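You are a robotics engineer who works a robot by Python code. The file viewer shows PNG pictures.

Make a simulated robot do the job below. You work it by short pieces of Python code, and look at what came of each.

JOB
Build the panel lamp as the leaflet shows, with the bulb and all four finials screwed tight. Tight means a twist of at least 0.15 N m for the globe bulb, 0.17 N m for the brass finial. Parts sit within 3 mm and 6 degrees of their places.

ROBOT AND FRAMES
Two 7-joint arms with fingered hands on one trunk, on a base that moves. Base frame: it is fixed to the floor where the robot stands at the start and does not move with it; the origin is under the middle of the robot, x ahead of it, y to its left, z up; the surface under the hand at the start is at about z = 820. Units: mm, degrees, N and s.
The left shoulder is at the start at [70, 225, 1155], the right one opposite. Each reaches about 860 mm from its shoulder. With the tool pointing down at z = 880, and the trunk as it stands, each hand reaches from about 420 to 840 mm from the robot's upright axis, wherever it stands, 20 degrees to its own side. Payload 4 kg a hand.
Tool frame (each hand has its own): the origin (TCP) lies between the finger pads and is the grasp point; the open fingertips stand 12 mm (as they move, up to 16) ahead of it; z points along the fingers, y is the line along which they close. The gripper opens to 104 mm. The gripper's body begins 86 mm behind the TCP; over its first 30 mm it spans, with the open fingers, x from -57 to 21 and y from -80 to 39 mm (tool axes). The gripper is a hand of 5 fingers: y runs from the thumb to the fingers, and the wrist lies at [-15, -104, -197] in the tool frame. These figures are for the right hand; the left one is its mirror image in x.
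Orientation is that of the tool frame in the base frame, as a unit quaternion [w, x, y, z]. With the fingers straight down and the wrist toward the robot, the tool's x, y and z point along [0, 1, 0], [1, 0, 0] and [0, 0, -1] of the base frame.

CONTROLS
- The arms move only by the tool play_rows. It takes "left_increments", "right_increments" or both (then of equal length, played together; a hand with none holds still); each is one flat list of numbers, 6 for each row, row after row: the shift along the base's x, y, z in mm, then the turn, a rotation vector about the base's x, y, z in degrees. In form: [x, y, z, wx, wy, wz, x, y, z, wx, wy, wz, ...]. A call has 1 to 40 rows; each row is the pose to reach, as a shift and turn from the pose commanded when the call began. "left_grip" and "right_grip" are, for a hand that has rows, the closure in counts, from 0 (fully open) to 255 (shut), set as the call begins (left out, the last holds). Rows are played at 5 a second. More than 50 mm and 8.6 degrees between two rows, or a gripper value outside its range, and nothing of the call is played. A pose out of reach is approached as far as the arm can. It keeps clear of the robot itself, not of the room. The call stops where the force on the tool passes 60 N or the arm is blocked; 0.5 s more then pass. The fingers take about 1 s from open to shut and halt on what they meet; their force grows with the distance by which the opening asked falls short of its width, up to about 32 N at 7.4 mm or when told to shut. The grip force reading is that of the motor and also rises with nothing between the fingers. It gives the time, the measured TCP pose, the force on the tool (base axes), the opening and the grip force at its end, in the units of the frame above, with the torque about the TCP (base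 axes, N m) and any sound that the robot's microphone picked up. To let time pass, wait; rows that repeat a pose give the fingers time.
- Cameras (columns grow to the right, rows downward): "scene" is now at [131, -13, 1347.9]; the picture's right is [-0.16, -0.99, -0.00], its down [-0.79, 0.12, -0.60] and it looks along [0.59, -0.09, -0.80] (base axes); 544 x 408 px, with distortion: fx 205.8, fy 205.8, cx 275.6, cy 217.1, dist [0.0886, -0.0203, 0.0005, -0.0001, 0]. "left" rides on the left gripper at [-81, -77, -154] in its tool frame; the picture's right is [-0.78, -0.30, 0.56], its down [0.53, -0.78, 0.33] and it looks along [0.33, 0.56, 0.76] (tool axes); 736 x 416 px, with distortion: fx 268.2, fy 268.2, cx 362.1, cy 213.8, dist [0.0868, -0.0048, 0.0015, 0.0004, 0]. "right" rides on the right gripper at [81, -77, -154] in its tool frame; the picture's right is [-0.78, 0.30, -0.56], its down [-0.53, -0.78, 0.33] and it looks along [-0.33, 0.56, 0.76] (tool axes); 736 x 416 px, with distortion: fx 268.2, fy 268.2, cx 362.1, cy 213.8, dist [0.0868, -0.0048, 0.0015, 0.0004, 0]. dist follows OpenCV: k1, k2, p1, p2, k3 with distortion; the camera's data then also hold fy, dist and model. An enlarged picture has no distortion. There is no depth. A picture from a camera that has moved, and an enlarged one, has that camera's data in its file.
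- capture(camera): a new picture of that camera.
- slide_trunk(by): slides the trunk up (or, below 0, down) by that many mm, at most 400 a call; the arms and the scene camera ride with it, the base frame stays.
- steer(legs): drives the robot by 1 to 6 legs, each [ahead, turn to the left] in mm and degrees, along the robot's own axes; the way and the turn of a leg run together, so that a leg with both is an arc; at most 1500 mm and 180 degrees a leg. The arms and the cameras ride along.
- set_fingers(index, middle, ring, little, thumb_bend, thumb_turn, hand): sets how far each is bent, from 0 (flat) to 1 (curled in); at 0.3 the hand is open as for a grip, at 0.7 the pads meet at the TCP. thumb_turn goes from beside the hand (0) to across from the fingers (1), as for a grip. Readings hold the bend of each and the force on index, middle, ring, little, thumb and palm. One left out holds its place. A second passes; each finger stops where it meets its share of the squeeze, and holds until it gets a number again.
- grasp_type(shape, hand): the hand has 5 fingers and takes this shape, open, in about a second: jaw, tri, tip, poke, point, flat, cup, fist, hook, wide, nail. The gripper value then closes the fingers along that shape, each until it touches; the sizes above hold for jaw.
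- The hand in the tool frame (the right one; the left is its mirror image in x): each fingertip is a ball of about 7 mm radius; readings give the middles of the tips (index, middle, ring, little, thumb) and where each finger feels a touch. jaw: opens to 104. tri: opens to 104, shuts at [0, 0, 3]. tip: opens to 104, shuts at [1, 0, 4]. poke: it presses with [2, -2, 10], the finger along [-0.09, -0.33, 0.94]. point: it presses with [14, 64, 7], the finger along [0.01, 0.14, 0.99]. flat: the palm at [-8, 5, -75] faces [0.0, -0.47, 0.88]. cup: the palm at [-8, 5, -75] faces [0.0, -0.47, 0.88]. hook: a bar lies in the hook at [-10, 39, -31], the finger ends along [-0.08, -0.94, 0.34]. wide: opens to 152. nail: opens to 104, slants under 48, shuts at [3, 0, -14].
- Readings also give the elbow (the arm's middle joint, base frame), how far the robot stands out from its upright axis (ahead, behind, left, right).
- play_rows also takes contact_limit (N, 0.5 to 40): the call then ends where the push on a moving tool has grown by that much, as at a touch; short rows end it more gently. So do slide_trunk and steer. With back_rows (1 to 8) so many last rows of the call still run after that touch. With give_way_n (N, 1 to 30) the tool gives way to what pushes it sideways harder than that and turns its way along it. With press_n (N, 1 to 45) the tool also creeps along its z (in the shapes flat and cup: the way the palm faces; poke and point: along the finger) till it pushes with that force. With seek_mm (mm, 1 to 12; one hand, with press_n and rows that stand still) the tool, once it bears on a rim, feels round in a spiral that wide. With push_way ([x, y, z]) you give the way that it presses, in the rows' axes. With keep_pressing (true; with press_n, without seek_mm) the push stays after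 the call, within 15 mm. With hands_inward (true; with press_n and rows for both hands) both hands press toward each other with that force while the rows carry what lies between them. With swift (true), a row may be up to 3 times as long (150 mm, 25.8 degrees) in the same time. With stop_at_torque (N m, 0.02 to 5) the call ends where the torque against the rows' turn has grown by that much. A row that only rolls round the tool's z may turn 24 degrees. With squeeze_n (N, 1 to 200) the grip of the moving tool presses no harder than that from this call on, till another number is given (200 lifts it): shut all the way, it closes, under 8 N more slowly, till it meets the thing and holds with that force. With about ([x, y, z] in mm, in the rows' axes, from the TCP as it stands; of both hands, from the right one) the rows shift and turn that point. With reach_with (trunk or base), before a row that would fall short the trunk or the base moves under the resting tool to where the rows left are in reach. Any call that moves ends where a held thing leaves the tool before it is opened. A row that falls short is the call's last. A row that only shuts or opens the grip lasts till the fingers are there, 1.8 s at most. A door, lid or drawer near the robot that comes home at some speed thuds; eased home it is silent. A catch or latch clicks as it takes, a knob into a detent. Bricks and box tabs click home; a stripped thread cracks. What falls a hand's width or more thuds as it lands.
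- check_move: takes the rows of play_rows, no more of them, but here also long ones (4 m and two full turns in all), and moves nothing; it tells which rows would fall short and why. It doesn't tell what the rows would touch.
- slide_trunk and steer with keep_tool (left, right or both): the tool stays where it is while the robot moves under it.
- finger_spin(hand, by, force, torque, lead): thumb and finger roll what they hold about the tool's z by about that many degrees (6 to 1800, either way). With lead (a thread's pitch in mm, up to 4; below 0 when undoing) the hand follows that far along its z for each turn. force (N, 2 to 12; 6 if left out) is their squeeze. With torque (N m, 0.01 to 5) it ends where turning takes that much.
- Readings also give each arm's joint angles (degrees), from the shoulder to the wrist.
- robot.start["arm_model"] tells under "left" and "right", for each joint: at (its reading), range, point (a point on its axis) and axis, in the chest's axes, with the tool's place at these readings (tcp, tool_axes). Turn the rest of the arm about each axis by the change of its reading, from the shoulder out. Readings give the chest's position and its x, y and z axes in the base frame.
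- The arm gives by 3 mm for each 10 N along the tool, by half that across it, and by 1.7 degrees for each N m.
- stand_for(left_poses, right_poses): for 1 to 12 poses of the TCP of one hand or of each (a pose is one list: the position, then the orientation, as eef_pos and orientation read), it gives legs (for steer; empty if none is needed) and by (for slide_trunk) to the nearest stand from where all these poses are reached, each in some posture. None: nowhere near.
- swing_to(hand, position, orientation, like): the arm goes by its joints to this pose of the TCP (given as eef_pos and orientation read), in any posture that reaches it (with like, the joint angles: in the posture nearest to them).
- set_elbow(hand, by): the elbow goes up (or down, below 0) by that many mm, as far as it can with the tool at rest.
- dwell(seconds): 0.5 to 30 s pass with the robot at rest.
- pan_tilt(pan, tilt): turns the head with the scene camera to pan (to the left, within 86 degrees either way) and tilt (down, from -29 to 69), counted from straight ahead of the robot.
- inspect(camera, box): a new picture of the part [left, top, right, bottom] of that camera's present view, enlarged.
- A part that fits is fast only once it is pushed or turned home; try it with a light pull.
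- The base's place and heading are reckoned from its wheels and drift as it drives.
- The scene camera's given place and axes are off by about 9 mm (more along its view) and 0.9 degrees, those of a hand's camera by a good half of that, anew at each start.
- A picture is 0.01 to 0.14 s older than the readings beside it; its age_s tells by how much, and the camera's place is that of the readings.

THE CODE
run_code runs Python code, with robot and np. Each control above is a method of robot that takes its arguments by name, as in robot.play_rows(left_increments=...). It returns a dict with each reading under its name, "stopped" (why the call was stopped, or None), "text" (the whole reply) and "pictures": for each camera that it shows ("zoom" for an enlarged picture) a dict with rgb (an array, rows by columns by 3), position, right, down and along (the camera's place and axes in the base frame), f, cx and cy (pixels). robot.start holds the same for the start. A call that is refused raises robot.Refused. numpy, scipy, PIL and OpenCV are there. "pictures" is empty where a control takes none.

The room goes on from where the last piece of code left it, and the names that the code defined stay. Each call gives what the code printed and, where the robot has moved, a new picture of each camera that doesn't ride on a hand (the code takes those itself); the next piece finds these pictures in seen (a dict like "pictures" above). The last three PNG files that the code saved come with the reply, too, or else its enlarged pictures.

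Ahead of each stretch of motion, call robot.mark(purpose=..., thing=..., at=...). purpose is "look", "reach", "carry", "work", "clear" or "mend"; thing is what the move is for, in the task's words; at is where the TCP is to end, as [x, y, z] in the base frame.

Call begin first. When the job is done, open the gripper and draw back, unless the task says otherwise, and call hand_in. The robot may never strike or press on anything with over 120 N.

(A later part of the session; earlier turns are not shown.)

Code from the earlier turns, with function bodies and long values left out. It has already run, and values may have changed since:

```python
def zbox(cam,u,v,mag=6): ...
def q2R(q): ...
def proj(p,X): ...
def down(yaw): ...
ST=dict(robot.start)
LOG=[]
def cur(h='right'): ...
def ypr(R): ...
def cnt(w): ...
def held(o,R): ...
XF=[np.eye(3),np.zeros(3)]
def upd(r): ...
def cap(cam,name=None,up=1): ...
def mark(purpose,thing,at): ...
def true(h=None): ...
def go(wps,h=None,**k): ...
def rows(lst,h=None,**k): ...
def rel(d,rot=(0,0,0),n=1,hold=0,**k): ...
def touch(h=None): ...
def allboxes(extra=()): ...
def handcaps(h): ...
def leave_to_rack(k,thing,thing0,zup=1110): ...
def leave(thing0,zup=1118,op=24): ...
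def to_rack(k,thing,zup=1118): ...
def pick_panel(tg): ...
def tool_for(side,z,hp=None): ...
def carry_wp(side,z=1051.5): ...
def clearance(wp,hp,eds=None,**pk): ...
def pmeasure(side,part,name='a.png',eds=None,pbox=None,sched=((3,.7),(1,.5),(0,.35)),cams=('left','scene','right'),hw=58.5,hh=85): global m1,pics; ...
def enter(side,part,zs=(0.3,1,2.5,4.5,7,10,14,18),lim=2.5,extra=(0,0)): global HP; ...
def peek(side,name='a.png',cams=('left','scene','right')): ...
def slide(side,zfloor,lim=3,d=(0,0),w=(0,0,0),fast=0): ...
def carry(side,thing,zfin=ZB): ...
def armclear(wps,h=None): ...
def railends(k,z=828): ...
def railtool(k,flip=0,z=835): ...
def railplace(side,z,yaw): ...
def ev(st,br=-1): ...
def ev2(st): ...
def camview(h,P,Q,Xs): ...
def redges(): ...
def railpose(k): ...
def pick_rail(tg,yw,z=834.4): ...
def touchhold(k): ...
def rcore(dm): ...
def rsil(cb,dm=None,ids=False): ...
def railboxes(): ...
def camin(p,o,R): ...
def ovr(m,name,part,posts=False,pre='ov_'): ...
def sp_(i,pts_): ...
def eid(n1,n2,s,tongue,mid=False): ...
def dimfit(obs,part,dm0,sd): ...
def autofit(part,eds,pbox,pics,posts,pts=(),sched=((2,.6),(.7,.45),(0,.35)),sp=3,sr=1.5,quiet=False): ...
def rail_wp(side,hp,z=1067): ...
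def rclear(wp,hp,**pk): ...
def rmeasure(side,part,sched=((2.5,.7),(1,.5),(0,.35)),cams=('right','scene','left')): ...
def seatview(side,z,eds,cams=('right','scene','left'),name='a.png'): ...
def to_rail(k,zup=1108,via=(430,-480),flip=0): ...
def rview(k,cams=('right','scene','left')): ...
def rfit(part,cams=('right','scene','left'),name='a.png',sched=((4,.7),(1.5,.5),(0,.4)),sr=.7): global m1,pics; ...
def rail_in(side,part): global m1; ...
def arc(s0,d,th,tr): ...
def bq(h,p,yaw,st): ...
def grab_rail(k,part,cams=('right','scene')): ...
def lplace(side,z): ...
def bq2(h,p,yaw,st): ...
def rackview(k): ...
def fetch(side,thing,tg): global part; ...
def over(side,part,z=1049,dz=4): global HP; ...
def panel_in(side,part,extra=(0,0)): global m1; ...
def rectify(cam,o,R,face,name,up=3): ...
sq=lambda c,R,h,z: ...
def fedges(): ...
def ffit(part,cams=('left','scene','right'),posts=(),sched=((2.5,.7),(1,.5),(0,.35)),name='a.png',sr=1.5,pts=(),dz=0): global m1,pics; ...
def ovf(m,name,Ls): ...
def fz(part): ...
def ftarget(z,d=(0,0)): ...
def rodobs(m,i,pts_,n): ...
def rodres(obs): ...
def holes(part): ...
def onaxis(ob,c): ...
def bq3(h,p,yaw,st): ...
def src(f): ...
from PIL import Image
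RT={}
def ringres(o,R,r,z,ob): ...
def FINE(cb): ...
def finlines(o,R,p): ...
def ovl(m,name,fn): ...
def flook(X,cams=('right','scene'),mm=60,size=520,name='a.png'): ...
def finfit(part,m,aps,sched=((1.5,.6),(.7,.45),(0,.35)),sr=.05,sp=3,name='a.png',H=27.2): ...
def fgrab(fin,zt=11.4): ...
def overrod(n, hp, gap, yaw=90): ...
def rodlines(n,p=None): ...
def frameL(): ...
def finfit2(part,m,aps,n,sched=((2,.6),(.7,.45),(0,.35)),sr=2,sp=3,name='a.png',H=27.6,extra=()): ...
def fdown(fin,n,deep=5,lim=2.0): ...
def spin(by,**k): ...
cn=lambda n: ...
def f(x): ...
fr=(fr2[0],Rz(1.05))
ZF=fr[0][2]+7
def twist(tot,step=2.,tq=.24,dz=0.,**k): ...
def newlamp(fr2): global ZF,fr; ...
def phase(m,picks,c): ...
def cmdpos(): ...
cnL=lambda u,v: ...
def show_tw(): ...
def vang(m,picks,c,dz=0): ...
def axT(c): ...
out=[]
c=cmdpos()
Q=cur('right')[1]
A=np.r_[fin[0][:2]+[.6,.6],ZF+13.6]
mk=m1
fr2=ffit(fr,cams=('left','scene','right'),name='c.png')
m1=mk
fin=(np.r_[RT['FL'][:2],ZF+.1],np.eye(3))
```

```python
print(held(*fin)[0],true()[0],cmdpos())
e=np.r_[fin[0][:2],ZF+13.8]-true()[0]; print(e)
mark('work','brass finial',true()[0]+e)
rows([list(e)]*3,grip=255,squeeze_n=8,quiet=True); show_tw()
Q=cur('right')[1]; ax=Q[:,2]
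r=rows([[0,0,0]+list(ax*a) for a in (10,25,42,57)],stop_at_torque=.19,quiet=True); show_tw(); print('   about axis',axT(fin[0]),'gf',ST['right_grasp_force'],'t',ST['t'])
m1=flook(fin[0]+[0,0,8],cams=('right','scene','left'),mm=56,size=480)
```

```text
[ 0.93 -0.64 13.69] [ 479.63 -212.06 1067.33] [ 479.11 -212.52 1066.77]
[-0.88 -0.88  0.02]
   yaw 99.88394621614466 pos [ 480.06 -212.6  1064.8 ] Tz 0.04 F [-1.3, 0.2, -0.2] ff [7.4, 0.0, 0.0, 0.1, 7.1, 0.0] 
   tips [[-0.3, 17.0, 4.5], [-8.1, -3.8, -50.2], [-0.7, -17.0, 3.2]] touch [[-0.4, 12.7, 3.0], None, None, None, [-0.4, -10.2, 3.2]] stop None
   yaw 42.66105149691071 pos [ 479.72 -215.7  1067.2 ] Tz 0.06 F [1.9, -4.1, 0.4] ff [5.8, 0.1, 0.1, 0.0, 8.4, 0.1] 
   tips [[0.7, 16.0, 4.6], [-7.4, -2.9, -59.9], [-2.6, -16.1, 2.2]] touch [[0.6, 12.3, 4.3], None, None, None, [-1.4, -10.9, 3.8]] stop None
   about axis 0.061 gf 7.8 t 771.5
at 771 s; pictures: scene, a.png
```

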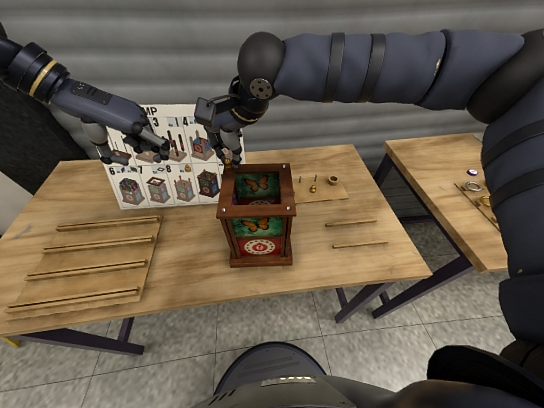

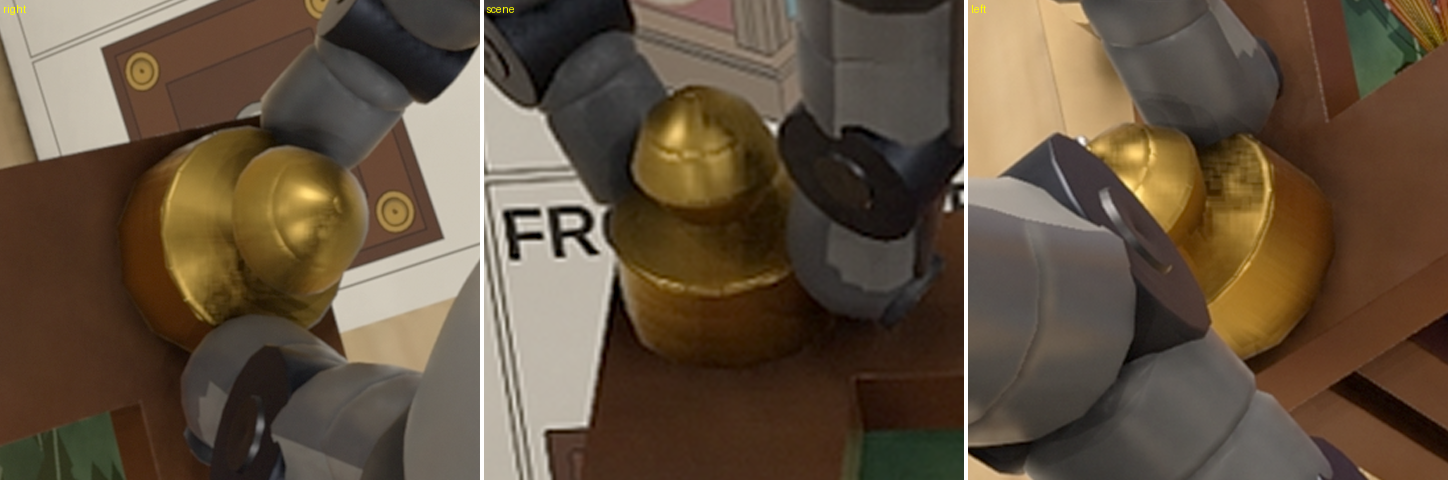

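```python
for l in LOG:
    if l.get('left_shape')=='nail' and l['t']<510: print(l['t'],l['left_eef_pos'],ypr(q2R(l['left_orientation'])).round(1),l['left_opening'],l['left_contact_force'],l['left_finger forces'],l['left_fingertips'][0],l['left_fingertips'][1],l['left_fingertips'][4],l.get('left_touch'))
f=cap('scene'); X=cur('left')[0]+[0,0,22]; u,v=proj(f,X); p=zbox('scene',u,v,6); Image.fromarray(p['rgb'].astype(np.uint8)).resize((1088,816),Image.LANCZOS).save('a.png')
f=cap('left'); u,v=proj(f,X); p=zbox('left',u,v,2.5); Image.fromarray((255*(p['rgb']/255.)**(1/1.5)).astype(np.uint8)).resize((1104,624),Image.LANCZOS).save('b.png')
```

```text
485.1 [360.8   -6.13 870.8 ] [-93.8   0.    0. ] 94.1 [0.4, -0.3, 0.7] [0.0, 0.0, 0.1, 0.0, 0.1, 0.0] [-1.9, 53.4, 3.9] [9.3, -3.5, -46.1] [0.1, -55.7, 2.9] None
486.6 [359.89  -6.52 850.9 ] [-94.4   0.    0. ] 40.4 [0.7, -0.4, 0.2] [0.0, 0.1, 0.0, 0.0, 0.0, 0.1] [-0.7, 26.1, -14.0] [8.9, -3.2, -46.9] [-1.7, -27.6, -14.8] None
487.8 [362.38  -8.25 816.5 ] [-94.    0.5   0.1] 41.1 [-0.1, 0.6, -1.2] [0.0, 0.1, 0.1, 0.1, 0.0, 0.0] [-0.7, 27.3, -13.3] [8.9, -3.2, -46.9] [-1.7, -27.6, -14.8] None
488.9 [361.48  -7.74 815.  ] [-93.9   0.6  -0.1] 41.1 [0.5, -0.8, 1.9] [0.0, 0.0, 0.0, 0.1, 3.1, 0.1] [-0.7, 27.3, -13.3] [8.9, -3.2, -46.9] [-1.7, -27.6, -14.8] [None, None, None, None, [1.0, -55.2, -12.6]]
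491.2 [360.68  -7.43 814.1 ] [-94.    0.3  -0. ] 22.6 [-0.2, 1.3, 3.8] [9.2, 0.0, 0.0, 0.0, 8.7, 0.0] [-3.0, 17.4, -14.2] [9.6, -2.5, -59.2] [-1.8, -20.5, -15.0] [[-1.3, 13.3, -10.4], None, None, None, [-1.1, -14.8, -12.6]]
492.3 [361.38  -7.44 826.1 ] [-94.    0.5  -0. ] 21.8 [-0.4, 0.0, -0.2] [6.6, 0.0, 0.0, 0.1, 6.6, 0.0] [-2.7, 19.1, -13.8] [8.8, -2.1, -58.7] [-2.1, -19.5, -14.8] [[-2.7, 14.8, -13.1], None, None, None, [0.2, -14.3, -10.2]]
495.3 [361.28  -7.54 825.9 ] [-94.    0.5  -0. ] 21.8 [0.2, 0.5, -0.8] [6.7, 0.0, 0.0, 0.0, 6.8, 0.1] [-3.0, 18.3, -12.4] [8.8, -2.1, -58.7] [-3.0, -21.2, -14.8] [[-1.9, 14.1, -13.1], None, None, None, [-1.2, -15.3, -10.7]]
500.8 [ 402.71 -215.98 1060.6 ] [-94.4  -2.9  -0.8] 21.7 [-1.0, -0.5, -0.4] [6.7, 0.0, 0.1, 0.0, 6.7, 0.1] [-3.0, 18.3, -12.4] [8.8, -2.1, -58.7] [-3.0, -21.2, -14.8] [[-2.1, 14.5, -11.7], None, None, None, [-1.1, -14.8, -10.8]]
501.7 [ 400.81 -215.76 1054.8 ] [-94.4  -2.8  -0.9] 21.7 [0.9, -0.2, -1.2] [6.7, 0.0, 0.0, 0.0, 6.7, 0.0] [-3.0, 18.3, -12.4] [8.8, -2.1, -58.7] [-3.0, -21.2, -14.8] [[-1.7, 12.8, -12.4], None, None, None, [-1.2, -15.2, -10.0]]
503.2 [ 401.2  -216.56 1048.3 ] [-94.4  -2.9  -0.9] 21.7 [-0.7, -0.5, 0.3] [6.7, 0.0, 0.1, 0.0, 6.7, 0.0] [-3.0, 18.3, -12.4] [8.8, -2.1, -58.7] [-3.0, -21.2, -14.8] [[-1.6, 13.7, -12.0], None, None, None, [-0.9, -14.2, -11.7]]
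505.3 [ 400.6  -216.36 1039.7 ] [-94.4  -2.9  -0.9] 22.1 [0.4, 0.4, 0.4] [7.0, 0.0, 0.0, 0.1, 7.3, 0.0] [-3.0, 18.3, -12.4] [8.8, -2.1, -58.7] [-3.0, -21.2, -14.8] [[-2.0, 14.0, -13.0], None, None, None, [-1.2, -14.8, -10.5]]
507.2 [ 400.7  -216.36 1039.5 ] [-94.5  -3.   -0.8] 41.9 [0.5, 0.7, 0.1] [0.0, 0.0, 0.0, 0.0, 0.0, 0.0] [-1.2, 27.6, -14.3] [9.0, -4.2, -47.7] [-0.8, -29.6, -15.4] None
509.4 [ 331.18  -55.72 1176.3 ] [-89.9   0.1  -0. ] 42.2 [-0.1, 0.6, 0.2] [0.0, 0.0, 0.0, 0.0, 0.1, 0.1] [-1.2, 27.6, -14.3] [9.0, -4.2, -47.7] [-0.8, -29.6, -15.4] None
at 771 s; pictures: a.png, b.png
```

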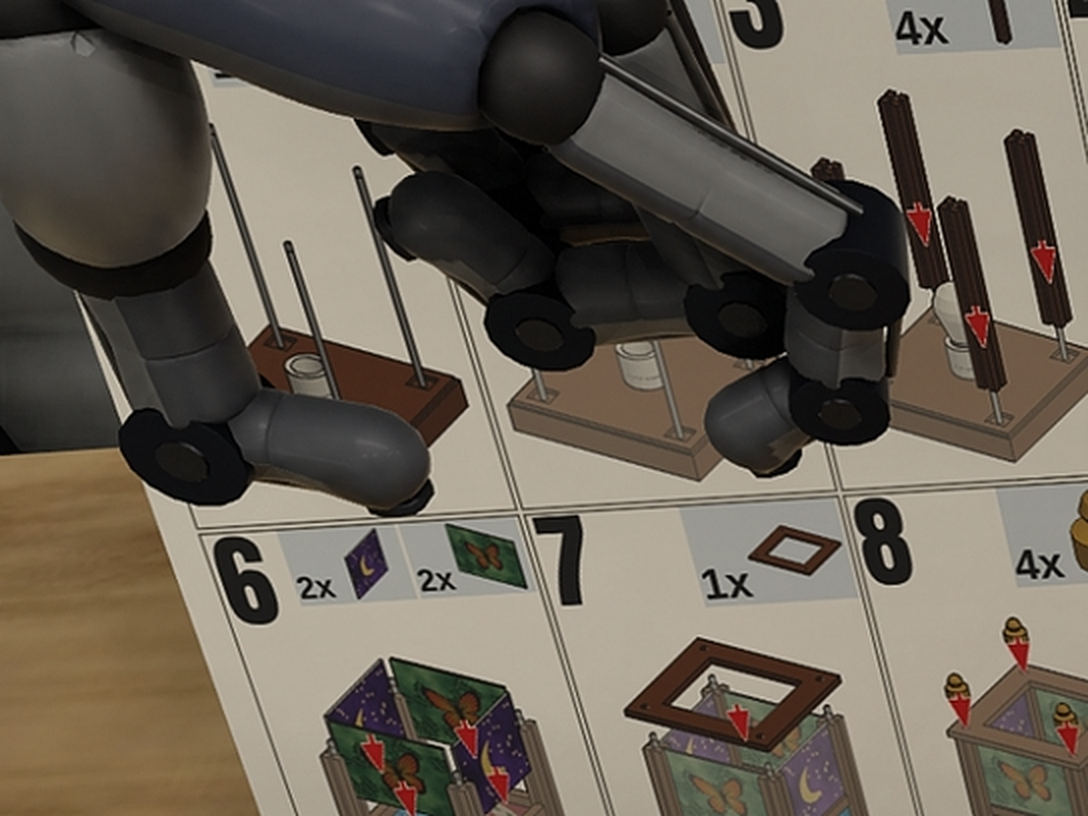

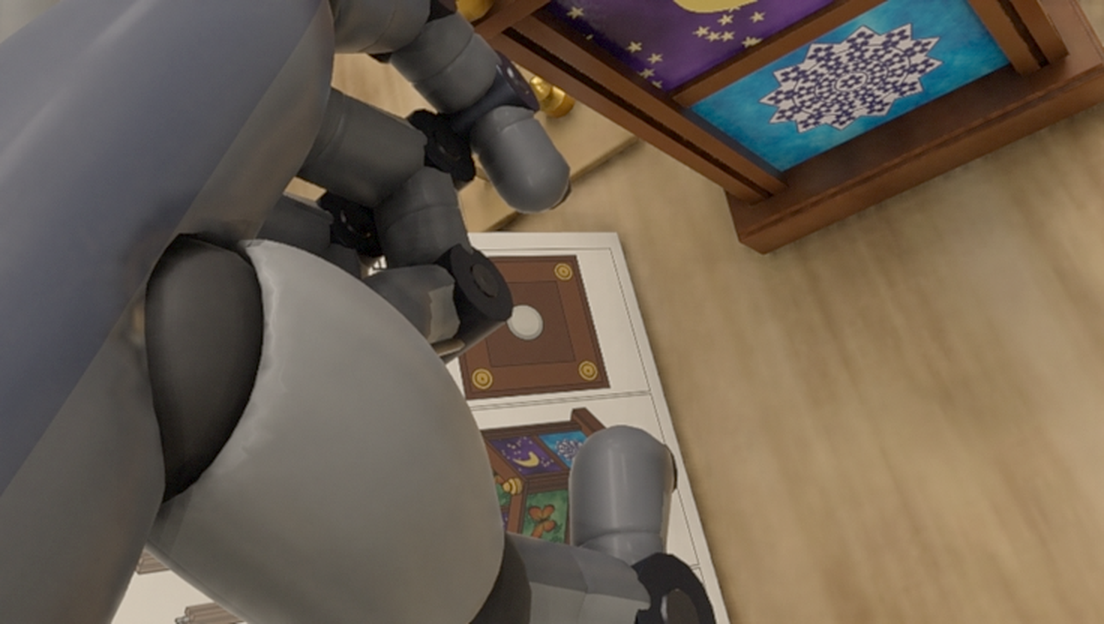

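```python
A=np.r_[fin[0][:2],ZF+19]-down(85)@[10.5,0,0]
mark('mend','brass finial',A)
rows([[0,0,0]]*2,grip=cnt(32),squeeze_n=8,quiet=True)
c=cmdpos(); Q=cur('right')[1]
go([(np.r_[fin[0][:2],ZF+19],down(60)),(A,down(85))],base=(c,Q),hold=1,w=8)
r=upd(robot.set_fingers(hand='right',thumb_turn=0.885,index=0.58)); show_tw(); print(r['right_bend'])
m1=flook(fin[0]+[0,0,8],cams=('right','scene','left'),mm=64,size=480); ovl(m1,'a.png',lambda p:finlines(*fin,p))
```

```text
t=775.5 stop=None pos=[ 488.55 -213.1  1074.1 ] ypr=[84.86 -0.01 -0.23] F=[-0.5, 0.2, 0.2] T=[-0.01, 0.03, 0.01] open=33.0 gf=0.0 ff=[0.0, 0.1, 0.1, 0.0, 0.0, 0.0] q=[95, 22, -83, 81, 110, -66, -28] chest=1193.4
   > right joints allow a turn about the tool's z of: [190.0, -70.0]
   yaw 84.74333305124289 pos [ 488.25 -213.1  1074.2 ] Tz 0.04 F [0.0, 0.6, 0.4] ff [0.0, 0.0, 0.1, 0.0, 0.1, 0.0] 
   tips [[6.4, 24.9, 3.9], [-9.0, -4.6, -47.7], [12.1, -24.5, 2.6]] touch None stop None
[0.57, 0.93, 0.95, 0.96, 0.57, 0.94]
at 777 s; pictures: scene, a.png, ov_a.png
```

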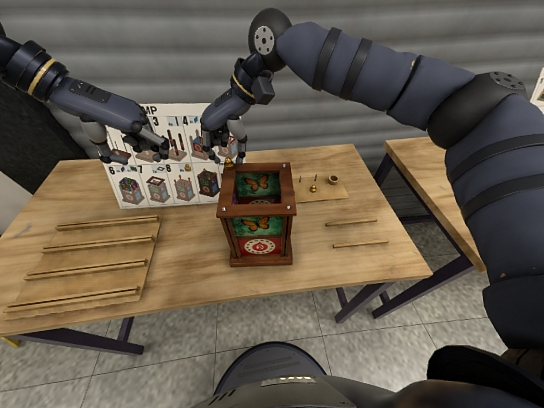

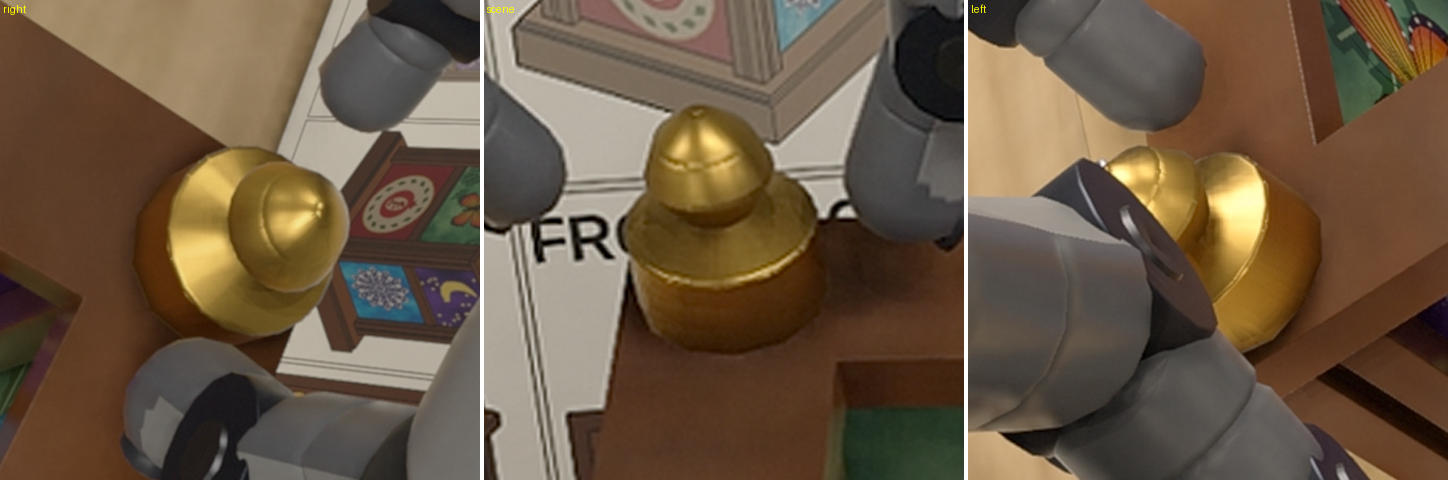

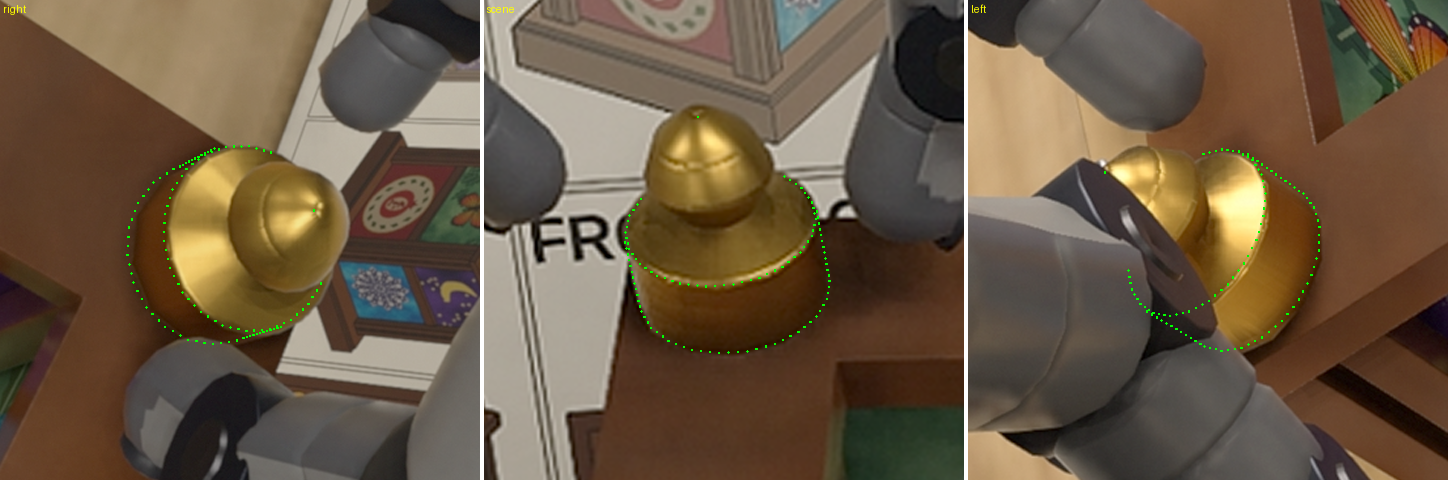

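```python
r=upd(robot.set_fingers(hand='right',thumb_turn=0.84)); show_tw(); print(r['right_bend'],r['t'])
m1=flook(fin[0]+[0,0,8],cams=('right','scene','left'),mm=64,size=480)
fin=finfit2(fin,m1,[],'FL',sched=((1.5,.5),(1,.5),(.5,.4),(0,.3)),sr=.3,sp=1); print(cmdpos())
```

```text
yaw 84.74333305124289 pos [ 488.25 -213.1  1074.2 ] Tz 0.02 F [-0.4, -0.3, -0.9] ff [0.0, 0.0, 0.0, 0.1, 0.0, 0.0] 
   tips [[6.4, 24.9, 3.9], [-9.0, -4.6, -47.7], [17.3, -25.9, 2.8]] touch None stop None
[0.57, 0.93, 0.95, 0.96, 0.58, 0.91] 778.1
lamp [ 405.96 -269.08] -7.14 posts {'FL': [-0.0, -0.0, -0.0], 'FR': [0.0, 0.0, -0.0], 'NL': [0.0, -0.0, 0.0], 'NR': [-0.0, -0.0, -0.0]} 
 views [('left', [-0.47, 0.59, 1.33, -0.04, -0.01, -0.08]), ('right', [-0.58, 0.21, -0.03, 0.0, -0.02, 0.06]), ('scene', [0.08, -0.09, -0.01, 0.0, -0.0, -0.0])]
 edges {('left', 'part'): (41, 0.12), ('left', 'lamp'): (453, 0.04), ('right', 'part'): (75, 0.14), ('right', 'lamp'): (176, 0.05), ('scene', 'part'): (30, 0.22), ('scene', 'lamp'): (537, 0.12)}
finial [ 478.9  -212.86 1053.66] from rod tip [ 0.16  0.08 -7.34] tilt [-0. -0.] in tool [10.02 -1.09 19.82] TCP [ 488.89 -212.64 1073.52]
[ 489.65 -214.31 1072.9 ]
at 778 s; pictures: scene, a.png, ov_a.png
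```

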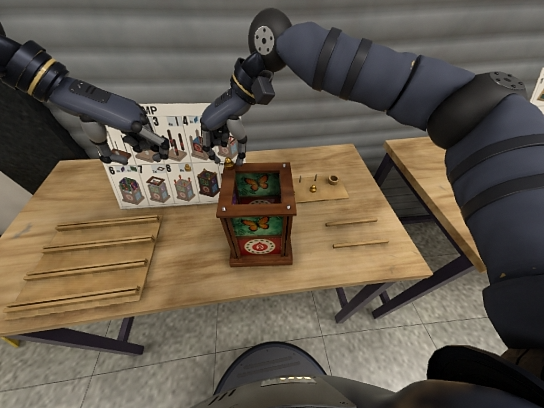

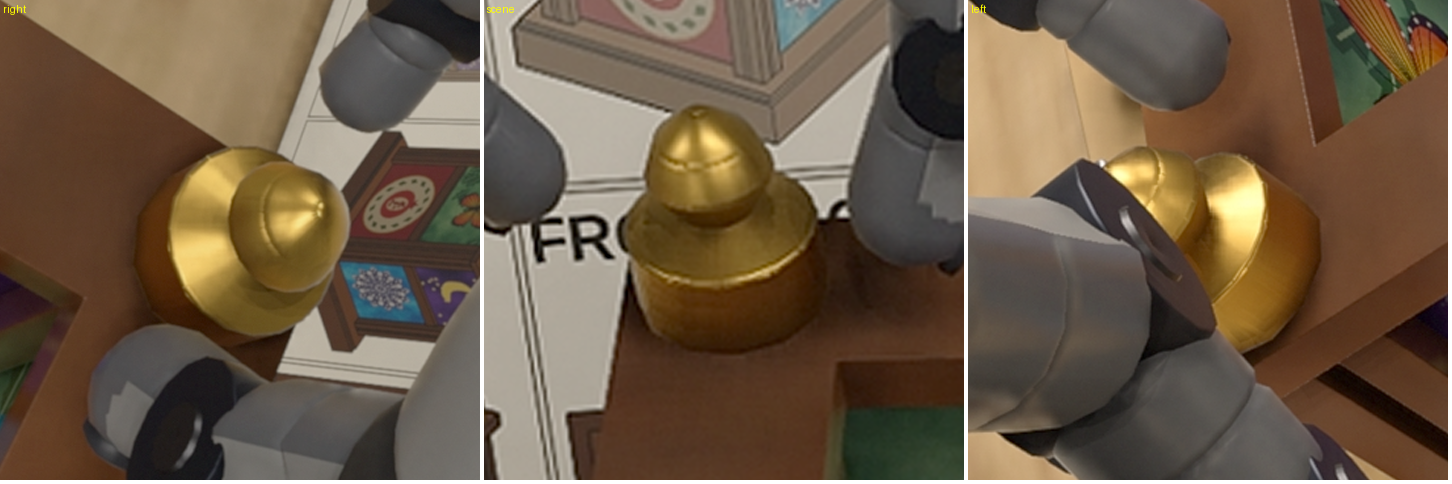

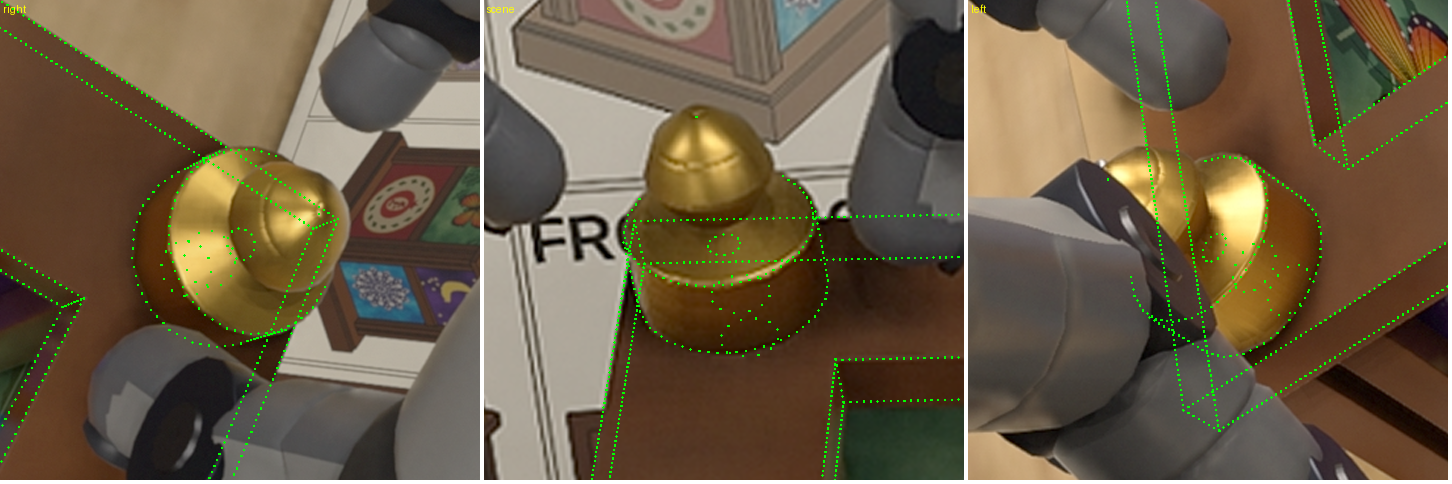

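```python
mark('work','brass finial',true()[0]+[2.3,0,0])
rel([1.9,0.3,0],n=1,hold=1,quiet=True); show_tw()
r=upd(robot.set_fingers(hand='right',index=0.72,thumb_bend=0.72,thumb_turn=0.83)); show_tw(); print(r['right_bend'],r['t'],r['right_grasp_force'],'axis torque',axT(fin[0]),r['right_wrist_torque'])
m1=flook(fin[0]+[0,0,8],cams=('right','scene','left'),mm=56,size=480)
```

```text
yaw 84.74333305124289 pos [ 490.46 -212.82 1073.1 ] Tz 0.03 F [-0.1, -0.4, 0.8] ff [0.1, 0.0, 0.1, 0.0, 0.0, 0.0] 
   tips [[6.4, 24.9, 3.9], [-9.0, -4.6, -47.7], [18.6, -25.3, 2.9]] touch None stop None
   yaw 84.85786025803766 pos [ 490.34 -214.02 1072.7 ] Tz 0.12 F [-1.3, -3.3, -0.3] ff [0.5, 0.1, 0.0, 0.0, 3.4, 0.0] 
   tips [[5.7, 16.4, 5.5], [-9.0, -4.6, -47.7], [23.5, -9.1, 2.1]] touch [[9.0, 12.3, 9.1], None, None, None, [18.5, -4.5, 1.3]] stop None
[0.62, 0.93, 0.95, 0.96, 0.71, 0.88] 780.1 2.3 axis torque 0.081 [0.03, -0.04, 0.12]
at 780 s; pictures: scene, a.png
```

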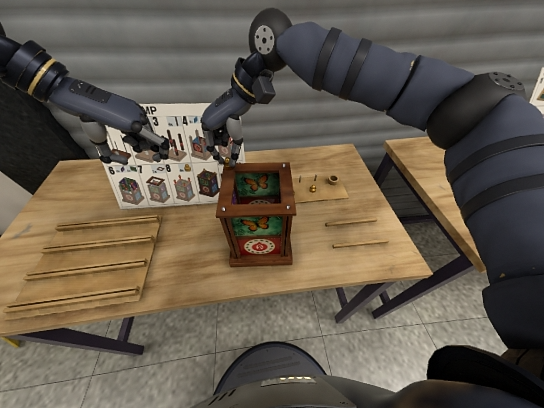

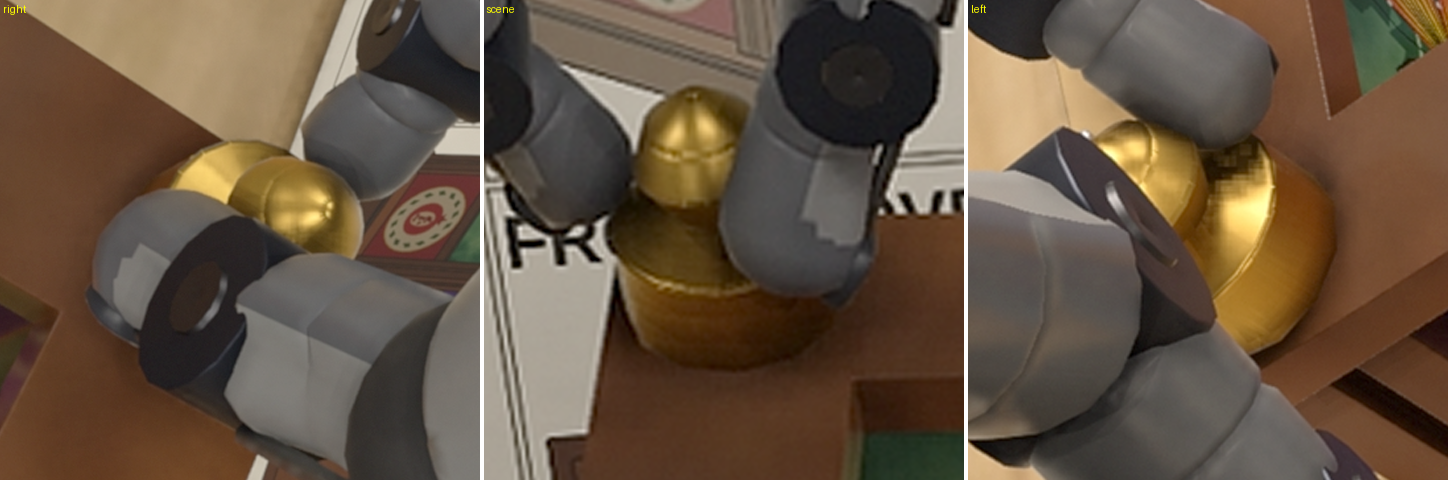

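```python
r=upd(robot.set_fingers(hand='right',thumb_bend=0.62,thumb_turn=0.875)); show_tw(); print(r['right_bend'])
r=upd(robot.set_fingers(hand='right',index=0.77,thumb_bend=0.77)); show_tw(); print(r['right_bend'],r['t'],r['right_grasp_force'],'axis torque',axT(fin[0]),r['right_wrist_torque'])
m1=flook(fin[0]+[0,0,8],cams=('right','scene','left'),mm=56,size=480)
```

```text
yaw 84.74333305124289 pos [ 491.17 -211.93 1073.  ] Tz -0.01 F [0.1, 1.6, 0.0] ff [1.7, 0.1, 0.1, 0.1, 0.1, 0.1] 
   tips [[6.2, 11.0, 4.0], [-9.0, -4.6, -47.7], [21.9, -20.9, 2.5]] touch [[8.3, 6.8, 4.7], None, None, None, None] stop None
[0.68, 0.93, 0.95, 0.96, 0.61, 0.88]
   yaw 84.74333305124289 pos [ 492.45 -213.05 1072.9 ] Tz 0.0 F [2.1, -0.3, 1.0] ff [5.9, 0.0, 0.1, 0.0, 4.3, 0.0] 
   tips [[7.2, 10.6, 3.2], [-9.0, -4.6, -47.7], [18.2, -12.8, 2.0]] touch [[8.9, 8.1, 5.5], None, None, None, [14.8, -8.2, 2.1]] stop None
[0.68, 0.93, 0.95, 0.96, 0.66, 0.92] 782.9 4.8 axis torque -0.004 [0.04, 0.0, 0.0]
at 783 s; pictures: scene, a.png
```

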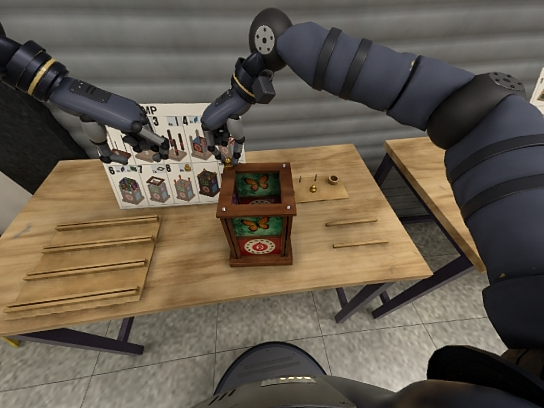

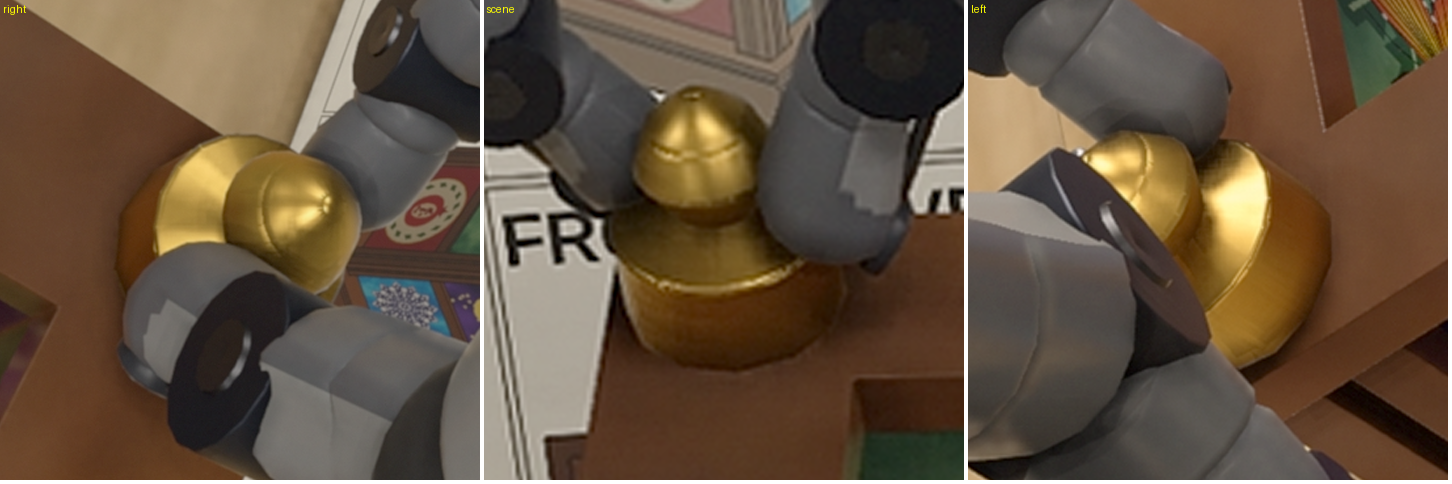

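```python
mark('work','brass finial',true()[0]-[0,0,3])
rows([[0,0,0]]*7,press_n=30,keep_pressing=True,quiet=True); show_tw(); print(ST['t'],ST['right_grasp_force'],'axis torque',axT(fin[0]),ST['right_wrist_torque'])
m1=flook(fin[0]+[0,0,8],cams=('right','scene','left'),mm=56,size=480)
```

```text
yaw 84.62881500990895 pos [ 491.3  -208.93 1069.6 ] Tz -0.04 F [6.1, 4.8, 29.9] ff [28.8, 0.0, 0.0, 0.0, 8.0, 0.0] 
   tips [[5.9, 7.7, 1.4], [-9.0, -4.6, -47.7], [25.1, -11.3, 0.1]] touch [[7.8, 5.6, 6.0], None, None, None, [23.6, -9.6, 4.3]] stop None
784.7 18.4 axis torque -0.004 [0.18, 0.26, -0.04]
at 785 s; pictures: scene, a.png
```

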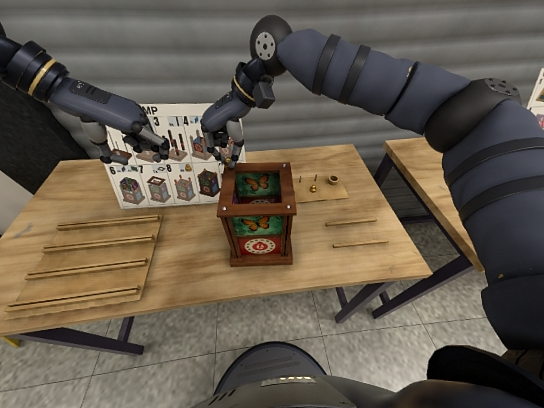

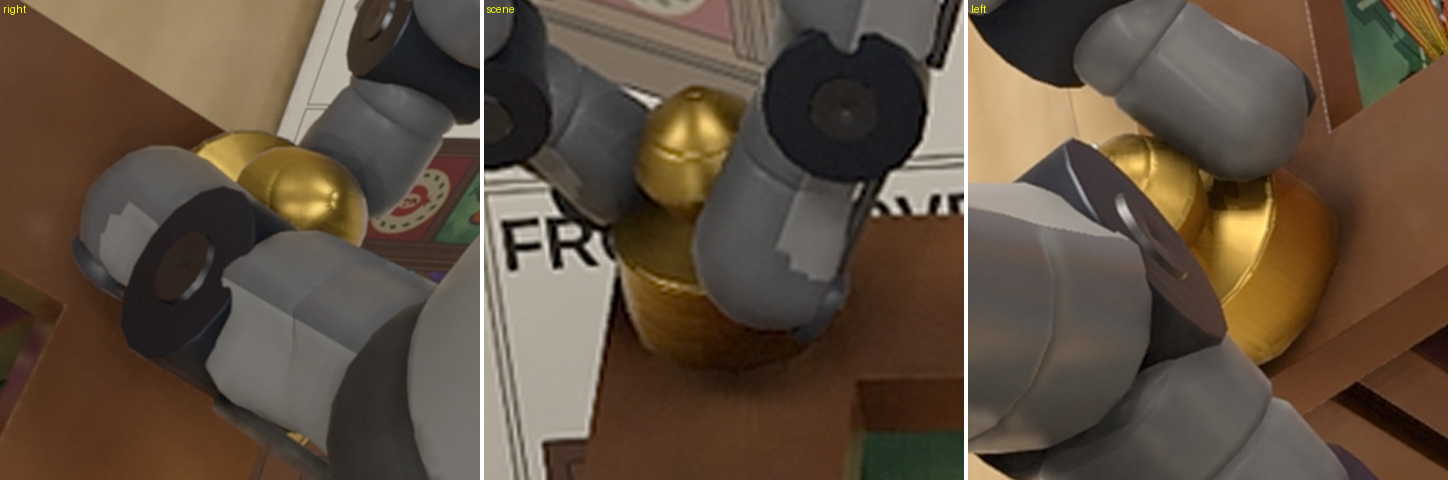

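```python
def tabout(ang,c,n=3,**k):
    d=np.r_[(c[:2]-cur('right')[0][:2]),0]; ab=[float(x) for x in XF[0].T@d]
    rows([[0,0,0,0,0,-ang*j/n] for j in range(1,n+1)]+[[0,0,0,0,0,-ang]],about=ab,quiet=True,**k); show_tw(); print('   axis torque',axT(c),ST['right_wrist_torque'],'t',ST['t'])
for i in range(2):
    tabout(7,fin[0],press_n=40,keep_pressing=True)
    F=ST['right_contact_force']
    if ST['stopped'] or F[0]<-6 or np.hypot(*F[:2])>18 or cur('right')[0][2]<ZF+13: break
m1=flook(fin[0]+[0,0,8],cams=('right','scene','left'),mm=56,size=480)
```

```text
   yaw 78.07901386893434 pos [ 490.39 -209.62 1068.4 ] Tz 0.04 F [5.3, 2.8, 39.8] ff [32.2, 0.0, 0.1, 0.0, 11.9, 0.0] 
   tips [[6.9, 6.5, 1.1], [-9.0, -4.6, -47.7], [23.7, -11.4, 0.7]] touch [[6.9, 4.3, 4.9], None, None, None, [21.0, -10.5, 5.6]] stop None
   axis torque 0.055 [0.15, 0.39, 0.04] t 785.7
   yaw 71.25274197336617 pos [ 489.97 -211.52 1067.7 ] Tz 0.06 F [2.4, 3.6, 38.9] ff [31.8, 0.0, 0.1, 0.0, 10.5, 0.0] 
   tips [[6.9, 6.5, 1.1], [-9.0, -4.6, -47.7], [24.3, -13.1, 1.4]] touch [[6.8, 5.1, 4.4], None, None, None, [20.7, -11.5, 4.8]] stop None
   axis torque 0.097 [0.24, 0.37, 0.06] t 786.7
at 787 s; pictures: scene, a.png
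```

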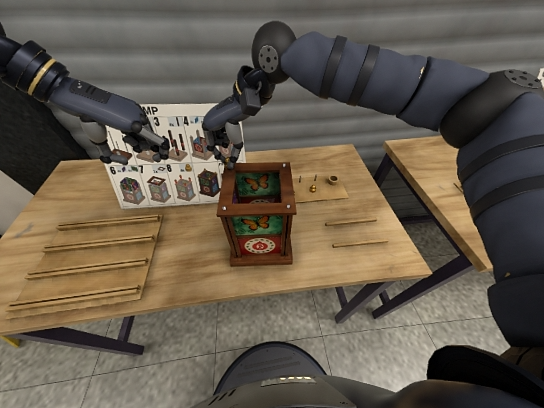

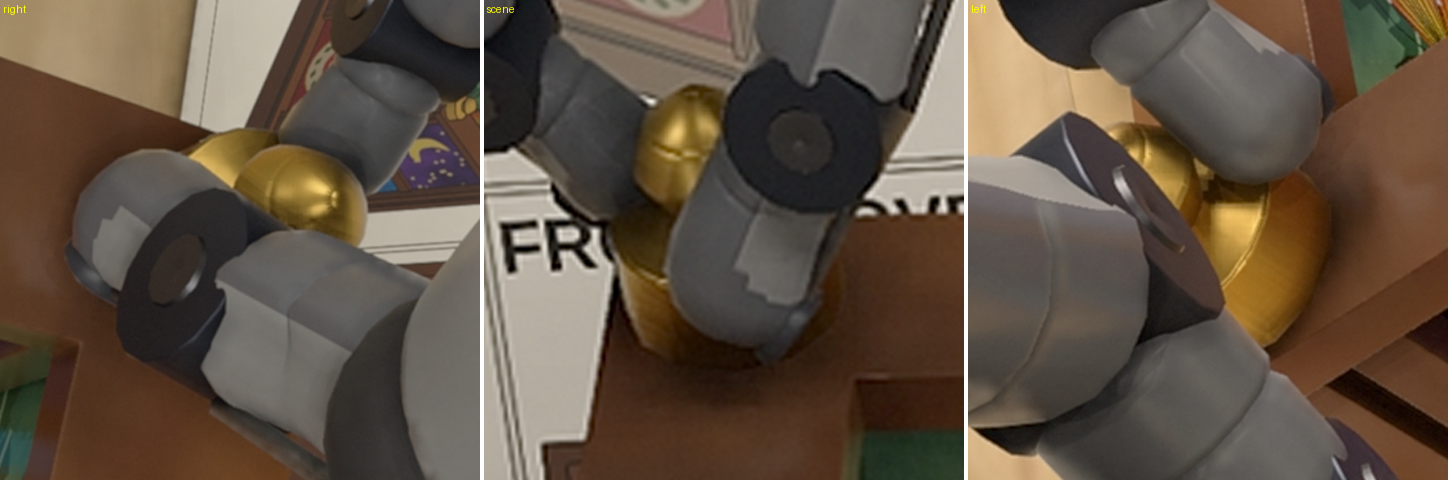

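```python
for i in range(4):
    tabout(7,fin[0],press_n=42,keep_pressing=True)
    F=ST['right_contact_force']
    if ST['stopped'] or F[0]<-6 or np.hypot(*F[:2])>18 or cur('right')[0][2]<ZF+12.8 or axT(fin[0])>.22: break
m1=flook(fin[0]+[0,0,8],cams=('right','scene','left'),mm=56,size=480)
```

```text
yaw 64.25908734990784 pos [ 489.57 -211.91 1068.3 ] Tz 0.02 F [2.2, 7.0, 42.6] ff [37.1, 0.0, 0.1, 0.0, 8.8, 0.0] 
   tips [[6.9, 6.5, 1.1], [-9.0, -4.6, -47.7], [23.8, -13.5, 0.9]] touch [[6.7, 5.7, 4.6], None, None, None, [20.1, -11.1, 3.9]] stop None
   axis torque 0.093 [0.3, 0.29, 0.02] t 787.8
   yaw 57.280914735180396 pos [ 490.6  -209.42 1067.4 ] Tz -0.06 F [1.2, 12.7, 37.9] ff [36.8, 0.0, 0.0, 0.1, 5.9, 0.0] 
   tips [[7.1, 5.0, -1.3], [-9.0, -4.6, -47.7], [25.2, -9.0, -0.2]] touch [[7.4, 1.8, 1.9], None, None, None, [19.0, -9.4, 1.6]] stop None
   axis torque 0.084 [0.24, 0.24, -0.06] t 788.9
   yaw 50.42999652144444 pos [ 488.05 -213.   1058.3 ] Tz 0.09 F [-1.5, 5.9, 39.6] ff [26.0, 0.0, 0.1, 0.1, 16.1, 0.0] 
   tips [[7.9, 8.2, -0.7], [-9.0, -4.6, -47.7], [24.2, -4.8, -3.8]] touch [[5.8, 7.0, 6.3], None, None, None, [22.3, -4.8, 6.9]] stop None
   axis torque 0.144 [0.38, 0.35, 0.09] t 790.0
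at 790 s; pictures: scene, a.png
```

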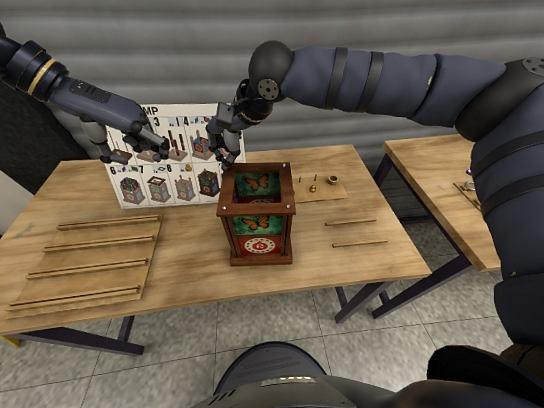

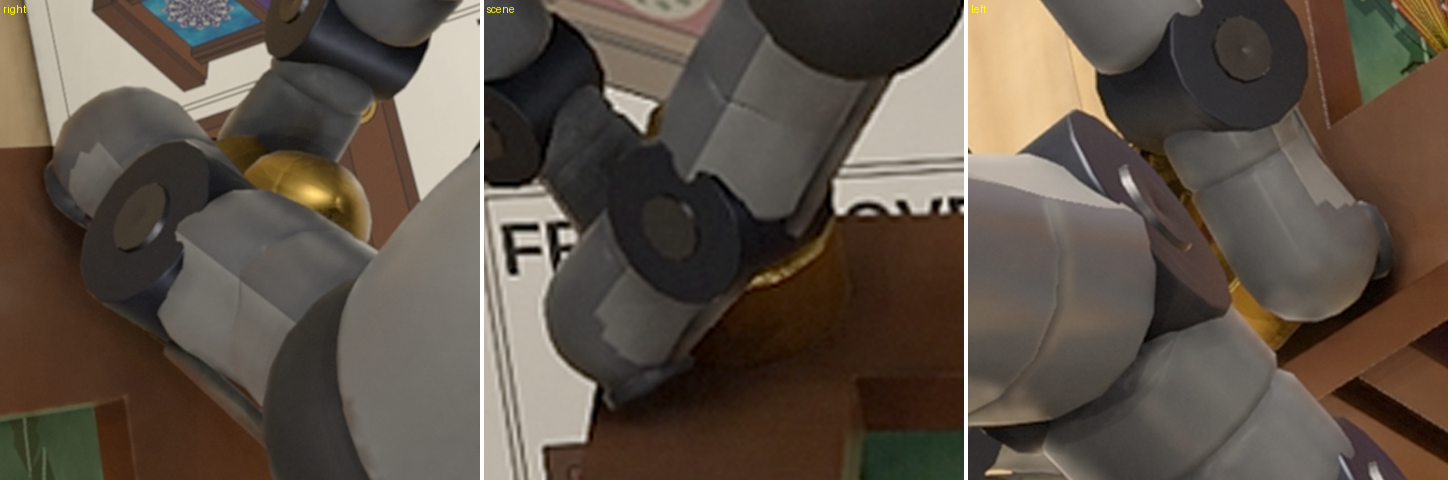

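```python
c=cmdpos(); print(c)
mark('mend','brass finial',np.r_[fin[0][:2],ZF+14])
dz=ZF+11-c[2]
rows([[0,0,dz*k] for k in(.35,.7,1,1)],quiet=True); show_tw()
r=upd(robot.set_fingers(hand='right',index=0.53,thumb_bend=0.52)); show_tw()
m1=flook(fin[0]+[0,0,8],cams=('right','scene','left'),mm=64,size=480,name='b.png'); mk=m1
fr2=ffit(fr,cams=('left','scene','right'),name='c.png',sched=((4,.8),(2,.6),(1,.5),(0,.35))); m1=mk
Image.open('b.png').save('b.png')
```

```text
[ 492.63 -219.15 1032.51]
   yaw 50.1756829198423 pos [ 490.99 -218.63 1065.5 ] Tz -0.04 F [-1.3, 3.4, 0.3] ff [2.5, 0.0, 0.1, 0.0, 4.3, 0.1] 
   tips [[8.3, 9.8, 2.4], [-9.0, -4.6, -47.7], [26.2, -3.5, -1.9]] touch [[8.9, 7.4, 1.9], None, None, None, [24.0, -7.0, 1.7]] stop None
   yaw 50.17568291984231 pos [ 493.57 -220.36 1065.5 ] Tz 0.02 F [-0.2, -0.5, 0.5] ff [0.1, 0.1, 0.1, 0.0, 0.0, 0.1] 
   tips [[6.6, 20.2, 3.0], [-9.0, -4.6, -47.7], [21.9, -32.2, 2.2]] touch None stop None
lamp [ 405.96 -269.08] -7.14 posts {'FL': [-0.0, -0.0, -0.0], 'FR': [0.0, 0.0, -0.0], 'NL': [0.0, -0.0, 0.0], 'NR': [-0.0, -0.0, -0.0]} 
 views [('left', [-0.13, 0.11, 0.53, -0.11, 0.02, -0.0]), ('right', [0.05, -0.5, -0.28, 0.01, -0.02, 0.09]), ('scene', [0.0, 0.02, -0.02, 0.0, 0.0, -0.0])]
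 edges {('left', 'part'): (564, 0.05), ('right', 'part'): (176, 0.09), ('scene', 'part'): (739, 0.13)}
frame [ 405.64 -269.74 1046.49] [-0.07  0.06 -7.76] hold [ 35.05 -93.51  17.  ]
part in lamp [  -0.23   -0.69 1046.49] rot [-0.07  0.06 -0.62]
at 792 s; pictures: scene, c.png, ov_c.png, b.png
```

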